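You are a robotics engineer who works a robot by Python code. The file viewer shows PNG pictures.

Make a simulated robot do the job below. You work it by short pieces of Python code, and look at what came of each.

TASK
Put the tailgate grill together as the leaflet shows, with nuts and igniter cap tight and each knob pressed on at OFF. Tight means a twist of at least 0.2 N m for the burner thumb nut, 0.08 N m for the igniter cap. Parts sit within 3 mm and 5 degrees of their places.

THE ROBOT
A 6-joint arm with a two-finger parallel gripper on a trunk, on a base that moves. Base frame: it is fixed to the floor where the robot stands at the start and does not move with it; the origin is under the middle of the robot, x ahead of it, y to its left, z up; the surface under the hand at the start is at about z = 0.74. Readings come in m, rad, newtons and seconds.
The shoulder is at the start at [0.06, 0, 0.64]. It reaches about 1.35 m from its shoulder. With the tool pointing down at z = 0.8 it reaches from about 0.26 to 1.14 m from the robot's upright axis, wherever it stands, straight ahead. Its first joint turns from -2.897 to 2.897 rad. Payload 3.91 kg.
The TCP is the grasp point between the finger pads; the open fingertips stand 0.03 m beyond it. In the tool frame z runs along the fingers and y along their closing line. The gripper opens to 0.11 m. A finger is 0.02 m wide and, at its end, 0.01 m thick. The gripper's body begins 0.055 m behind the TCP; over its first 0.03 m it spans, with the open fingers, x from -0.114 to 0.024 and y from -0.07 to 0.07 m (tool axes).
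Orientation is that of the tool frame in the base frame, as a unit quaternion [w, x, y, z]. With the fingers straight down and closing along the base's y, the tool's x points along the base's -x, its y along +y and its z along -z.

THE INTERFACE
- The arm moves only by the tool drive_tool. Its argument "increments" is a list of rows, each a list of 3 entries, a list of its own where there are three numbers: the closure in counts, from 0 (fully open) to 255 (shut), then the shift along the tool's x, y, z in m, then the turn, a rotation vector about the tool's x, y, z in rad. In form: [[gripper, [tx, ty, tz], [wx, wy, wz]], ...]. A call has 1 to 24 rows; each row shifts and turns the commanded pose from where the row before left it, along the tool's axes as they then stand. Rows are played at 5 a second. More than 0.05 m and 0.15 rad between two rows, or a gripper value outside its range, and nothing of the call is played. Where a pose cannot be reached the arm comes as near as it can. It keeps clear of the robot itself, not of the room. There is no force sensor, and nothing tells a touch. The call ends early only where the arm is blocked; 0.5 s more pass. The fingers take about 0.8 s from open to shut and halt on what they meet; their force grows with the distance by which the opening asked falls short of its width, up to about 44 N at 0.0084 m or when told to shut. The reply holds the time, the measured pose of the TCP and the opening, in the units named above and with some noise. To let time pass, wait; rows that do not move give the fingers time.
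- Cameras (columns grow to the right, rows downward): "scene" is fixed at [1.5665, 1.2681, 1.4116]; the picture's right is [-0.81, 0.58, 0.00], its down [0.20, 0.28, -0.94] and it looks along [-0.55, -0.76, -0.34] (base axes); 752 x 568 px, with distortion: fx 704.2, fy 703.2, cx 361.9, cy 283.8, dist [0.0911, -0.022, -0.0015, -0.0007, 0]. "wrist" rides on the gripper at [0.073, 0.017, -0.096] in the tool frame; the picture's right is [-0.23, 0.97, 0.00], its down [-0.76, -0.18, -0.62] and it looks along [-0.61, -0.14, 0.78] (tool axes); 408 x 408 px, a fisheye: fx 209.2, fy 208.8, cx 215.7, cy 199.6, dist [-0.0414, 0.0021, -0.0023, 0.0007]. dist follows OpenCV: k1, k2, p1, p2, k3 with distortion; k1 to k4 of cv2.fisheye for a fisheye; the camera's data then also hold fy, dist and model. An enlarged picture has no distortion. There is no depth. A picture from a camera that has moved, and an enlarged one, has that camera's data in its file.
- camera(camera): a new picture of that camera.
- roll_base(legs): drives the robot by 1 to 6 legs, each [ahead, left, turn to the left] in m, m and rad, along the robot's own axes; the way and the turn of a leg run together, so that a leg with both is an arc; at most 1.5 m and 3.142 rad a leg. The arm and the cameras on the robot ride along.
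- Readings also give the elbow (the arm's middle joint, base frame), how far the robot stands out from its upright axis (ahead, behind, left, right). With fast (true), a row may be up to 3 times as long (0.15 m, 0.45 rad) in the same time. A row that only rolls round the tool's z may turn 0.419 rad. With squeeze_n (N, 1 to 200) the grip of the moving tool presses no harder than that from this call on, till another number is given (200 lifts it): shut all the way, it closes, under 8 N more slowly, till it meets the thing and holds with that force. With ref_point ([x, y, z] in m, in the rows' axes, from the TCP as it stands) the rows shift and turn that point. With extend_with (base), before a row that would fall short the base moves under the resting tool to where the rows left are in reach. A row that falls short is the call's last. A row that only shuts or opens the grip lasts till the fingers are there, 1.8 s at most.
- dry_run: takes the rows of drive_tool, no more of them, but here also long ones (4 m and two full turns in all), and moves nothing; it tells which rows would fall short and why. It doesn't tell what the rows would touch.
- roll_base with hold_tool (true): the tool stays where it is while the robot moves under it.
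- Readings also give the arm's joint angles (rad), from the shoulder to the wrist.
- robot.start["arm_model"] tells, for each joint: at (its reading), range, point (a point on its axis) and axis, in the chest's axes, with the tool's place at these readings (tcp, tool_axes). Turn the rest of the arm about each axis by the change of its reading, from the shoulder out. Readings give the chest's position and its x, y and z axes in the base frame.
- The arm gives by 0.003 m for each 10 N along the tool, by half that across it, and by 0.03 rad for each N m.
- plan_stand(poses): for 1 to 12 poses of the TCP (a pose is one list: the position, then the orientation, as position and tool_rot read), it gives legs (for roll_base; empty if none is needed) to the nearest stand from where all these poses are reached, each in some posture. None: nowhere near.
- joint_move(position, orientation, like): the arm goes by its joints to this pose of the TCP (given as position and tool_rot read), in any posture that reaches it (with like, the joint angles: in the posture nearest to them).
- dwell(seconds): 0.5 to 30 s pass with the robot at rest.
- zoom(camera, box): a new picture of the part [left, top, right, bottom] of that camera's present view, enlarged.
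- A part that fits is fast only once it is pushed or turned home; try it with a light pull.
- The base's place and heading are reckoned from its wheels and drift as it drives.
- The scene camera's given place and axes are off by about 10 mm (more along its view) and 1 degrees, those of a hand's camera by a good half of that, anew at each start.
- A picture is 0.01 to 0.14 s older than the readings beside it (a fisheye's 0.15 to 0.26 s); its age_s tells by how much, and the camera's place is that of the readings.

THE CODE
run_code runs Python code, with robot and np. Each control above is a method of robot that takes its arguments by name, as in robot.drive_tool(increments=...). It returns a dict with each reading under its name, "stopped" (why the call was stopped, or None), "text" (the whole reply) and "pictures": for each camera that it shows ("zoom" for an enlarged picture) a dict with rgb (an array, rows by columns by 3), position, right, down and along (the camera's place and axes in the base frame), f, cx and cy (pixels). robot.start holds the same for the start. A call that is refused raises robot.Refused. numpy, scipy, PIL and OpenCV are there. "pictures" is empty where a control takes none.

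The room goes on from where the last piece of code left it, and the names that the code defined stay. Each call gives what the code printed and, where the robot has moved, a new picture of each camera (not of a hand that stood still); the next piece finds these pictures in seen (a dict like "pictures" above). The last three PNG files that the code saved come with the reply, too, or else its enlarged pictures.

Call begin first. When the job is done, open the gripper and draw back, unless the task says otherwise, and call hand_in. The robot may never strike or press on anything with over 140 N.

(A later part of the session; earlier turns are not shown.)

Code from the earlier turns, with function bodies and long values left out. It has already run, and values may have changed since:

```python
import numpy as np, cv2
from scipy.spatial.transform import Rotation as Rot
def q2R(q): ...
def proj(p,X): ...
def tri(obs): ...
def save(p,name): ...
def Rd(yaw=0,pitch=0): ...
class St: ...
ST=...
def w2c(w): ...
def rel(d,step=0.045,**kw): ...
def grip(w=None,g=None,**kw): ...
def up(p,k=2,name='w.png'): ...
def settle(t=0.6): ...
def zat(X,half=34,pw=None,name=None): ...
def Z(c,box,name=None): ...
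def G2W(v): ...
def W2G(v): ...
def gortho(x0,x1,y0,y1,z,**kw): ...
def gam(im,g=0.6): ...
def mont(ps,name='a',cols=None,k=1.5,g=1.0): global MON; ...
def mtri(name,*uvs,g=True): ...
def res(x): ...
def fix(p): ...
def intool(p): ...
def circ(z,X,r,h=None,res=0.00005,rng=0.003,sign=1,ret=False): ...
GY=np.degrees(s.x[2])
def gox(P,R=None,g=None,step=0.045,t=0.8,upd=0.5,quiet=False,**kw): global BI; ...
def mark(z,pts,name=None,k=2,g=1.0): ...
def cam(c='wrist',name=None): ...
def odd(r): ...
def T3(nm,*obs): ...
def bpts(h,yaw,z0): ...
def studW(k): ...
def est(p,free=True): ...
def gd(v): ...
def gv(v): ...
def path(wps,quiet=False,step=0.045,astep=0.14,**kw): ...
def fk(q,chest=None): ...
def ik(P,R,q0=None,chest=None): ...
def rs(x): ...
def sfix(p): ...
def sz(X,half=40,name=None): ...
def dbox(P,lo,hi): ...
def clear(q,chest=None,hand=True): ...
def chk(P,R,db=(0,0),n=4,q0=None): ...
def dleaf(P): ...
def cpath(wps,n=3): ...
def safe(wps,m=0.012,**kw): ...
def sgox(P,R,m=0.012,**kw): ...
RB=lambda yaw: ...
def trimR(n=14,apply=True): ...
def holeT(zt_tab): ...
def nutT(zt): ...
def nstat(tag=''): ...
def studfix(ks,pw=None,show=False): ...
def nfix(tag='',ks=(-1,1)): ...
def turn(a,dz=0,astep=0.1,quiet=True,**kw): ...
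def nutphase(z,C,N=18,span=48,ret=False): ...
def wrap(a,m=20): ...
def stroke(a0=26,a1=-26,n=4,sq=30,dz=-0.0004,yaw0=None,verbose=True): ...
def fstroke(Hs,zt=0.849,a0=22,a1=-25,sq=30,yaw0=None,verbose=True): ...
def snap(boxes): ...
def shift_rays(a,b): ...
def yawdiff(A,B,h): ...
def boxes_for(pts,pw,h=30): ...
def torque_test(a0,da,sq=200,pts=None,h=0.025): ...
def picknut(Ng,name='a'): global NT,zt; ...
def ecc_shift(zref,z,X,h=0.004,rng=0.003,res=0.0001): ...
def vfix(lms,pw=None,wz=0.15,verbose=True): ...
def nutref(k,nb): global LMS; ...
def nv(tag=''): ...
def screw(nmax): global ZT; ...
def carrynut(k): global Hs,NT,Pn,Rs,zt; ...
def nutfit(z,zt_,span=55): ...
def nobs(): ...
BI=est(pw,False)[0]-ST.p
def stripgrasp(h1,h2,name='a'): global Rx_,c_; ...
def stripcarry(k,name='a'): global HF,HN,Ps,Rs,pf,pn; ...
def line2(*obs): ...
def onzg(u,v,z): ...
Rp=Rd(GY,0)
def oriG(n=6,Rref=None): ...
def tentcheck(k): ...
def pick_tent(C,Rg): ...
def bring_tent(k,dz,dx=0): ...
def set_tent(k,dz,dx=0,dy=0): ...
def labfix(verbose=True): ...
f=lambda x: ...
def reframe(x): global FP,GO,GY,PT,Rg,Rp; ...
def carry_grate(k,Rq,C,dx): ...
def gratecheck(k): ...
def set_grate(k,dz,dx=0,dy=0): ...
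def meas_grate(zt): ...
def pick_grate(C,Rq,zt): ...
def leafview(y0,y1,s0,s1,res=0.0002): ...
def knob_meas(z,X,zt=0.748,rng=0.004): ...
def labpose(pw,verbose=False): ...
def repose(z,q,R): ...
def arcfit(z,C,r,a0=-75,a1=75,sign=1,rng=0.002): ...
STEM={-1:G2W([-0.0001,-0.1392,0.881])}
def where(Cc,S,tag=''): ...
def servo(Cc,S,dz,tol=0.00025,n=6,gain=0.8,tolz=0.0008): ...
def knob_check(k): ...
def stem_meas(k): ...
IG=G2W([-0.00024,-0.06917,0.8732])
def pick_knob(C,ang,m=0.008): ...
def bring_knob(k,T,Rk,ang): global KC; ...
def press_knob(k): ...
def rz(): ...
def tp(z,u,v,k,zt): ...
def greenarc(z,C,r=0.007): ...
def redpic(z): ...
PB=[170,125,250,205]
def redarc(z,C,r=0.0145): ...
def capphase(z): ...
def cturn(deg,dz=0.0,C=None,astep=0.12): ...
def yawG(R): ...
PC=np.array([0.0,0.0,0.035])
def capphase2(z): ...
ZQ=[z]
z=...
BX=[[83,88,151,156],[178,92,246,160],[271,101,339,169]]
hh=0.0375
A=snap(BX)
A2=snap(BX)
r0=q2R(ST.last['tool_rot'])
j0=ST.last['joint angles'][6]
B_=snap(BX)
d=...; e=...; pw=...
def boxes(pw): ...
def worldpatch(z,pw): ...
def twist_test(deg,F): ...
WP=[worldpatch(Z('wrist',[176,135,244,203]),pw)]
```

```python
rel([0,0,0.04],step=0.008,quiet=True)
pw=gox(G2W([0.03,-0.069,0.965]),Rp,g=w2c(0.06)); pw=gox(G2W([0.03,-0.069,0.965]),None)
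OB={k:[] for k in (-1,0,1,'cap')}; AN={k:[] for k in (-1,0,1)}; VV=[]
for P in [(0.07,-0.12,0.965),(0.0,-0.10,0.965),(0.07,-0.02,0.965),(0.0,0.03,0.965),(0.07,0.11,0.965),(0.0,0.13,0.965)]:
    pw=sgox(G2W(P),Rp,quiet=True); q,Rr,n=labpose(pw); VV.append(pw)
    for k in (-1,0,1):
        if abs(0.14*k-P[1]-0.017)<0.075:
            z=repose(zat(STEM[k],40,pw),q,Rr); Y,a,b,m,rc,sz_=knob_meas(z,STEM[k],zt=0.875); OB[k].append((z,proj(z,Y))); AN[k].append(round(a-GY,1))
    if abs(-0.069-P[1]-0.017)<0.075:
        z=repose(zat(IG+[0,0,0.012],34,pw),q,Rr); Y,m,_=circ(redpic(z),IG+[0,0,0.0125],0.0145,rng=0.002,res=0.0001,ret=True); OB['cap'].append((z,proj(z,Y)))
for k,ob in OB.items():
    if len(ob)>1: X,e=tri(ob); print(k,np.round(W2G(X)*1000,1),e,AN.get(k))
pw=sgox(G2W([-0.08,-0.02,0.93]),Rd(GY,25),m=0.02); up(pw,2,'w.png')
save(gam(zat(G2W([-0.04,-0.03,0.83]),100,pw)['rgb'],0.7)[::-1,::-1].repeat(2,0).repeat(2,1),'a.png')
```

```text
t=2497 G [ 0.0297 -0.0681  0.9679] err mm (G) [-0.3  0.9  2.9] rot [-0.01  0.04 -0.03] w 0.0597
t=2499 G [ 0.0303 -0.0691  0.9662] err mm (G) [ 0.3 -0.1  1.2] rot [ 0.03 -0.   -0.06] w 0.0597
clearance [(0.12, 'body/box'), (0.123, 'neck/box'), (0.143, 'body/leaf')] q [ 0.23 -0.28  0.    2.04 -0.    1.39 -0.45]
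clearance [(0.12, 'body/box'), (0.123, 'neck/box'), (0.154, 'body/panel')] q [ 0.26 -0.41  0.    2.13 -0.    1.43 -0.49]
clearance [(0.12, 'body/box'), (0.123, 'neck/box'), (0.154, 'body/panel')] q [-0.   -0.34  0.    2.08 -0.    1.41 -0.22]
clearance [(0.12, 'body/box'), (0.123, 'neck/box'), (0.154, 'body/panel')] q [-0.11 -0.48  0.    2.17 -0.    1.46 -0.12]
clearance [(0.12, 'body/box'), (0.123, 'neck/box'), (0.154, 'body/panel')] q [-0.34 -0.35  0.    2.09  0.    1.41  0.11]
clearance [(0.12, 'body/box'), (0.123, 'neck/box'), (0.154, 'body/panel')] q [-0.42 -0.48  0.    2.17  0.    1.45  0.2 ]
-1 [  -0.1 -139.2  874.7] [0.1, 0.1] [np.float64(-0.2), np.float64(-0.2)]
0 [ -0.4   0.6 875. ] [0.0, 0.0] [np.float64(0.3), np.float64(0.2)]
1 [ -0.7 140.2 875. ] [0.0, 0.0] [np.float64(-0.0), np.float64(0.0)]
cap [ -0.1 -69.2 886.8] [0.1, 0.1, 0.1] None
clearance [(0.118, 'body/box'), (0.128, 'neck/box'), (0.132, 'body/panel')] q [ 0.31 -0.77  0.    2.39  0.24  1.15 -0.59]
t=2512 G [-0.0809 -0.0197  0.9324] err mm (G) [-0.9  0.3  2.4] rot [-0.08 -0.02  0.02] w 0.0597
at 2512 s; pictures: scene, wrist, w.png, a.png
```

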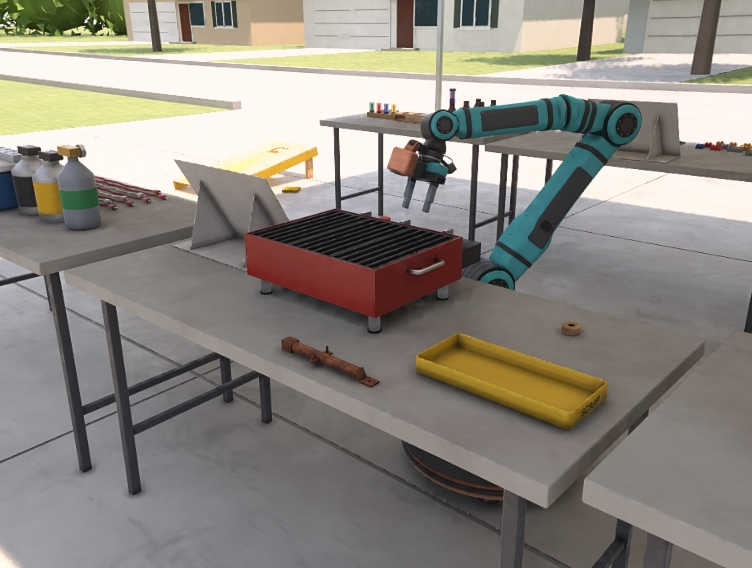

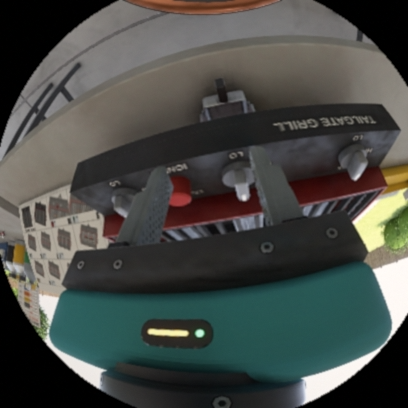

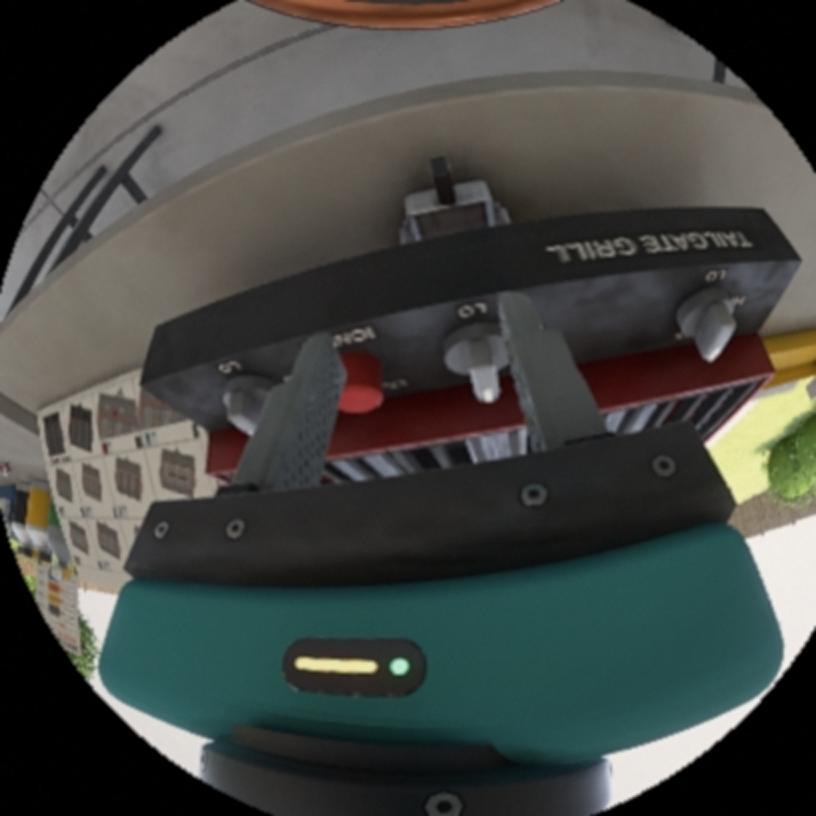

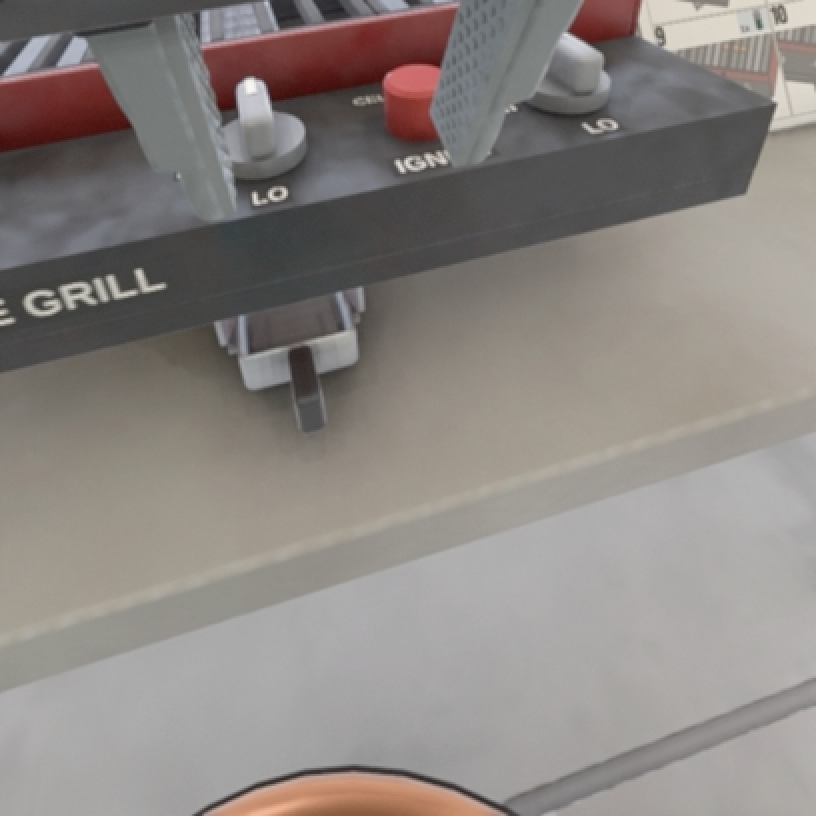

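```python
HV=[]
Hh=G2W([-0.045,0.0,0.78])
HV.append(zat(Hh,34,pw))
pw=sgox(G2W([-0.03,-0.02,0.97]),Rp,m=0.02); HV.append(zat(Hh,34,pw))
pw=sgox(G2W([-0.02,0.06,0.97]),Rp,m=0.02); HV.append(zat(Hh,34,pw))
mont(HV,'b',3,1.25,0.6)
pw=sgox(G2W([0.22,-0.017,1.12]),Rp); 
save(gam(gortho(-0.08,0.40,-0.26,0.26,0.89,pw=pw,res=0.0006,grid=0),0.7),'o.png')
Rl=Rd(GY,35); P=G2W([-0.01,-0.655,0.93])
safe([(G2W([0.0,-0.25,1.06])-BI,Rd(GY-10,25),0),(G2W([-0.03,-0.45,1.0])-BI,Rl),(P-BI,Rl)],m=0.03)
pw=gox(P,None)
save(gam(leafview(-0.71,-0.595,0.0,0.10,0.00012),0.7),'s.png')
```

```text
clearance [(0.124, 'body/box'), (0.139, 'body/panel'), (0.141, 'neck/box')] q [ 0.08 -0.51  0.    2.18 -0.    1.48 -0.3 ]
t=2514 G [-0.0315 -0.02    0.9691] err mm (G) [-1.5 -0.  -0.9] rot [-0.03 -0.2  -0.13] w 0.0597
clearance [(0.125, 'body/box'), (0.138, 'neck/box'), (0.159, 'body/panel')] q [-0.2  -0.52  0.    2.18  0.    1.48 -0.03]
t=2516 G [-0.0203  0.0597  0.9695] err mm (G) [-0.3 -0.3 -0.5] rot [ 0.01 -0.25 -0.13] w 0.0597
clearance [(0.14, 'body/box'), (0.146, 'neck/box'), (0.158, 'upper/table')] q [-0.07 -0.08  0.    1.57 -0.    1.65 -0.16]
t=2519 G [ 0.2199 -0.0187  1.1194] err mm (G) [-0.1 -1.7 -0.6] rot [-0.04 -0.21 -0.05] w 0.0597
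clearance [(0.133, 'body/leaf'), (0.145, 'upper/table'), (0.185, 'upper/panel')] q [ 1.09  0.27  0.    1.57  0.63  1.21 -1.52]
 t=2523.1 p [ 0.5581 -0.8347  0.9279] err mm [1.2 2.5 8.4] rot err deg [0.28 0.02 0.08] w 0.1094 
t=2525 G [-0.0096 -0.6548  0.9281] err mm (G) [ 0.4  0.2 -1.9] rot [ 0.23 -0.02 -0.02] w 0.1094
at 2525 s; pictures: scene, wrist, b.png, o.png, s.png
```

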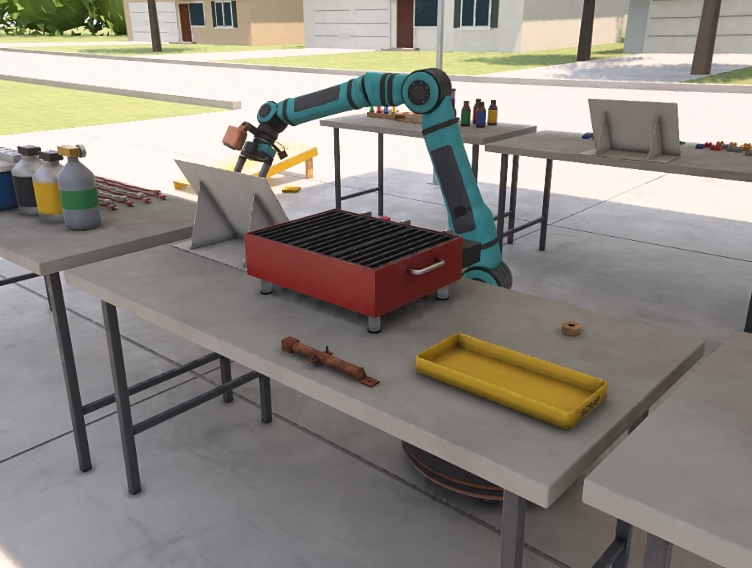

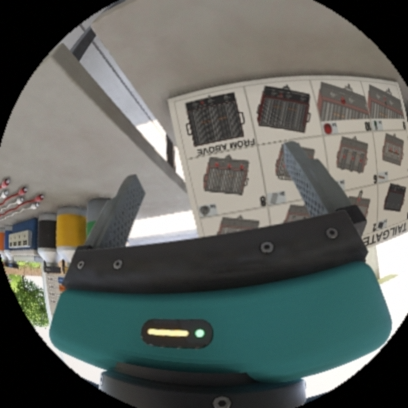

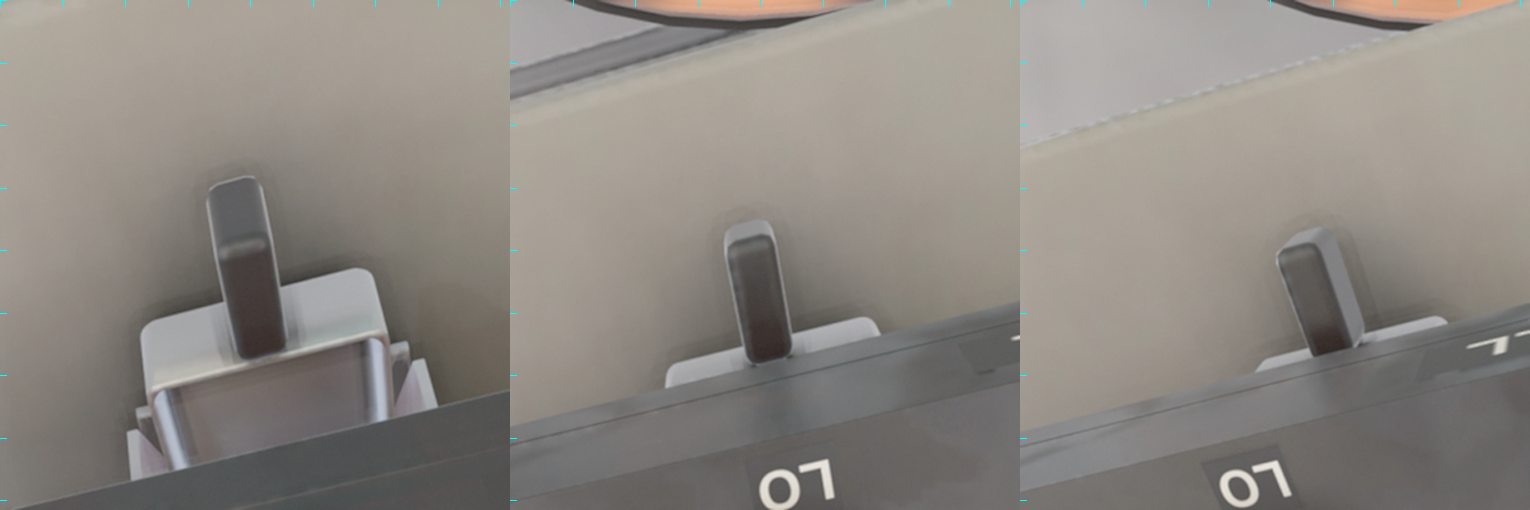

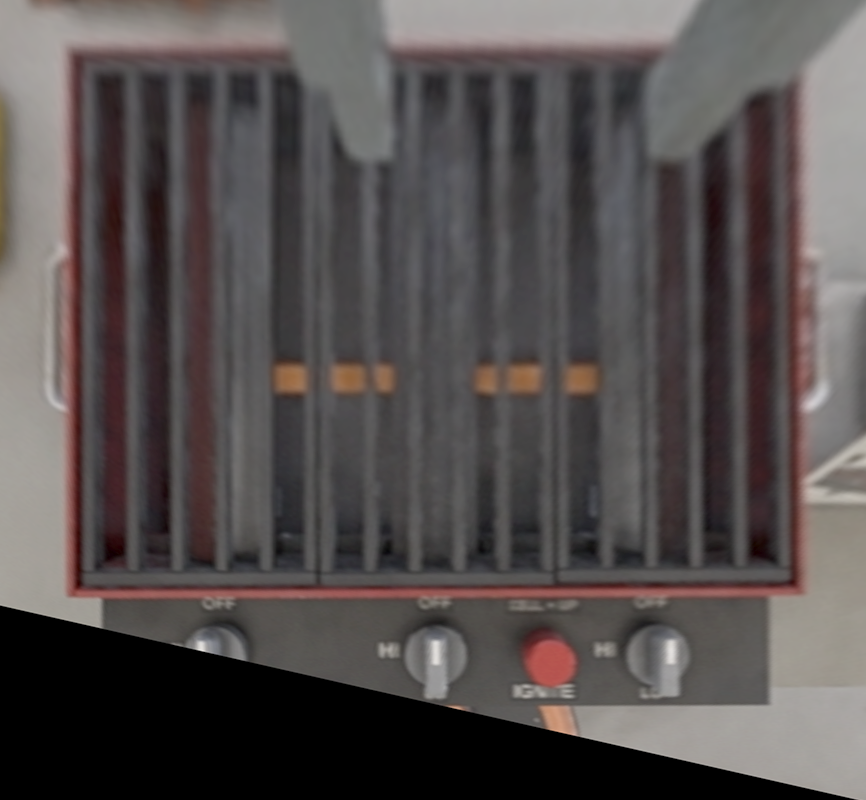

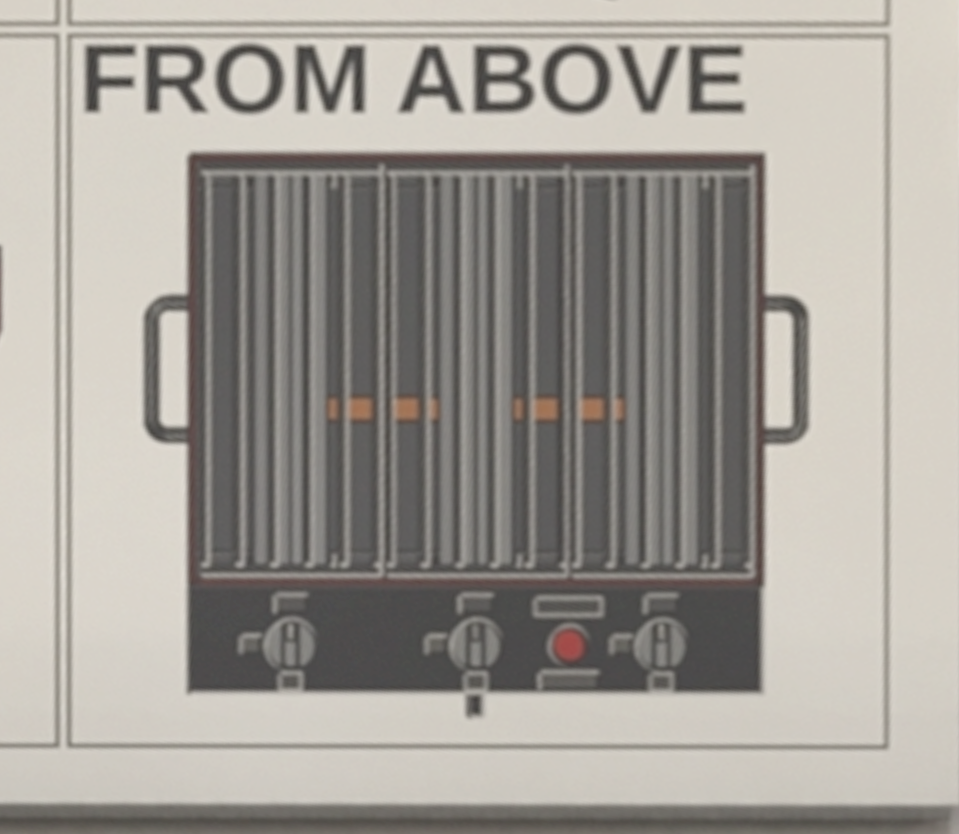

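```python
mtri('b',(243,239),(751,235),(1297,245))
safe([(G2W([-0.03,-0.45,1.03])-BI,Rd(GY,25),0),(G2W([-0.02,-0.15,1.10])-BI,Rd(GY,10)),(G2W([0.0,0.08,1.15])-BI,Rp)],m=0.03)
settle(2.0); print(ST.last['gripper_width'])
z=sz(G2W([0.25,0.1,0.80]),150,'s')
save(np.hstack([robot.start['pictures']['scene']['rgb'],cam('scene')['rgb']]),'a.png')
```

```text
W [ 0.3691 -0.2045  0.7769] G [-0.0547  0.0012  0.7769] [0.6, 0.7, 0.7]
clearance [(0.141, 'body/leaf'), (0.147, 'upper/table'), (0.188, 'neck/leaf')] q [-0.27 -0.44  0.    1.8   0.    1.78  0.05]
 t=2530.0 p [ 0.4071 -0.1147  1.1523] err mm [ 3.1  3.6 11.9] rot err deg [ 0.14 -0.22 -0.26] w 0.1094 
0.1094
at 2532 s; pictures: scene, wrist, s.png, a.png
```

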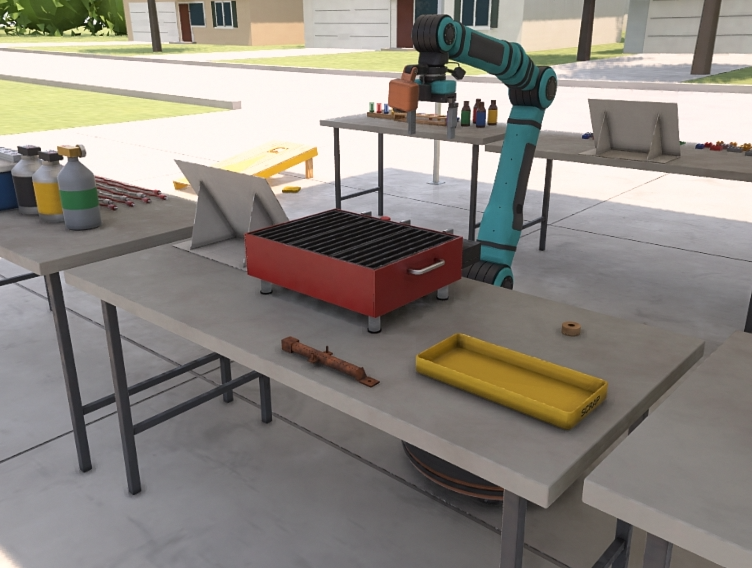

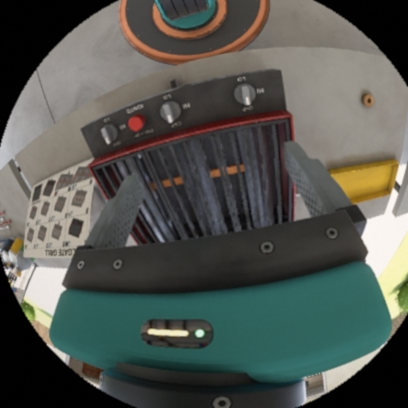

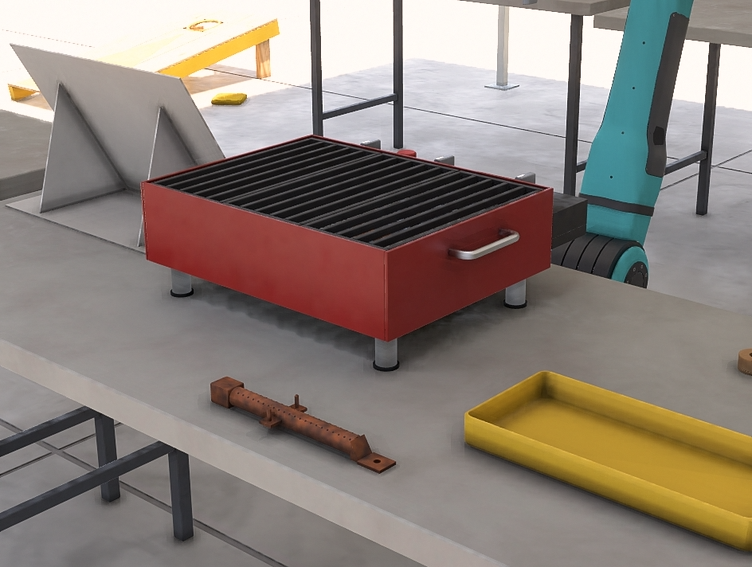

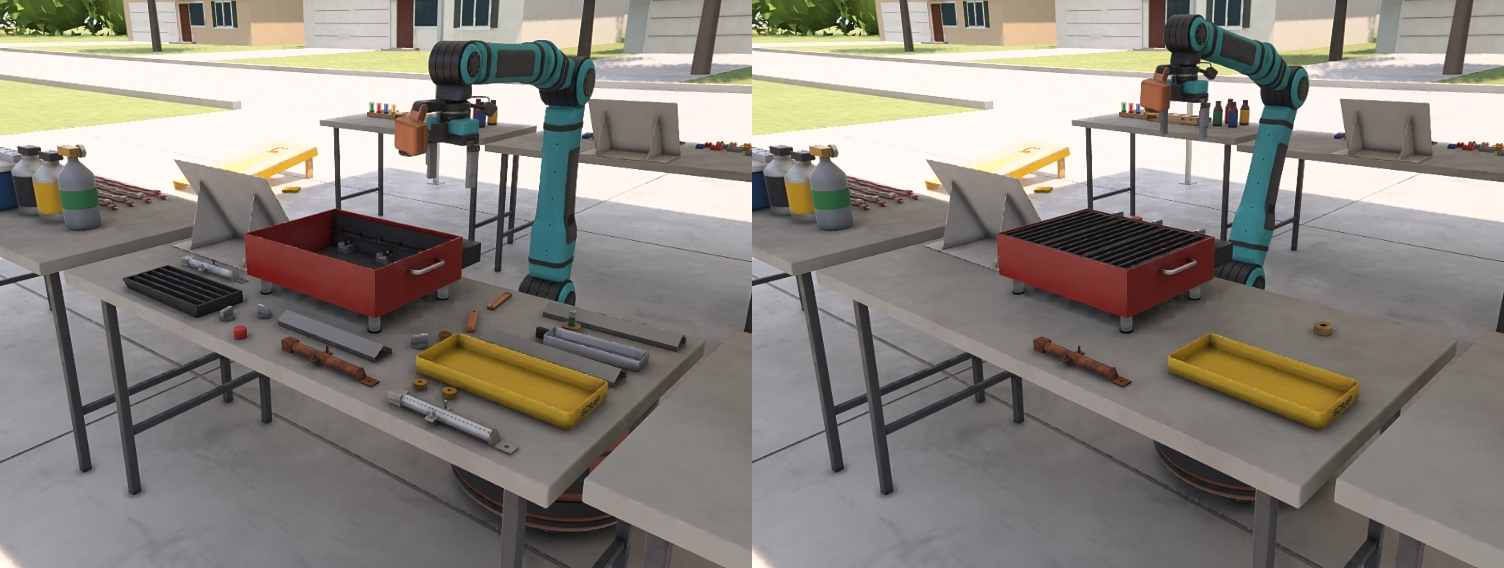

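Request:
hand_in()

```text
Handed in.
```

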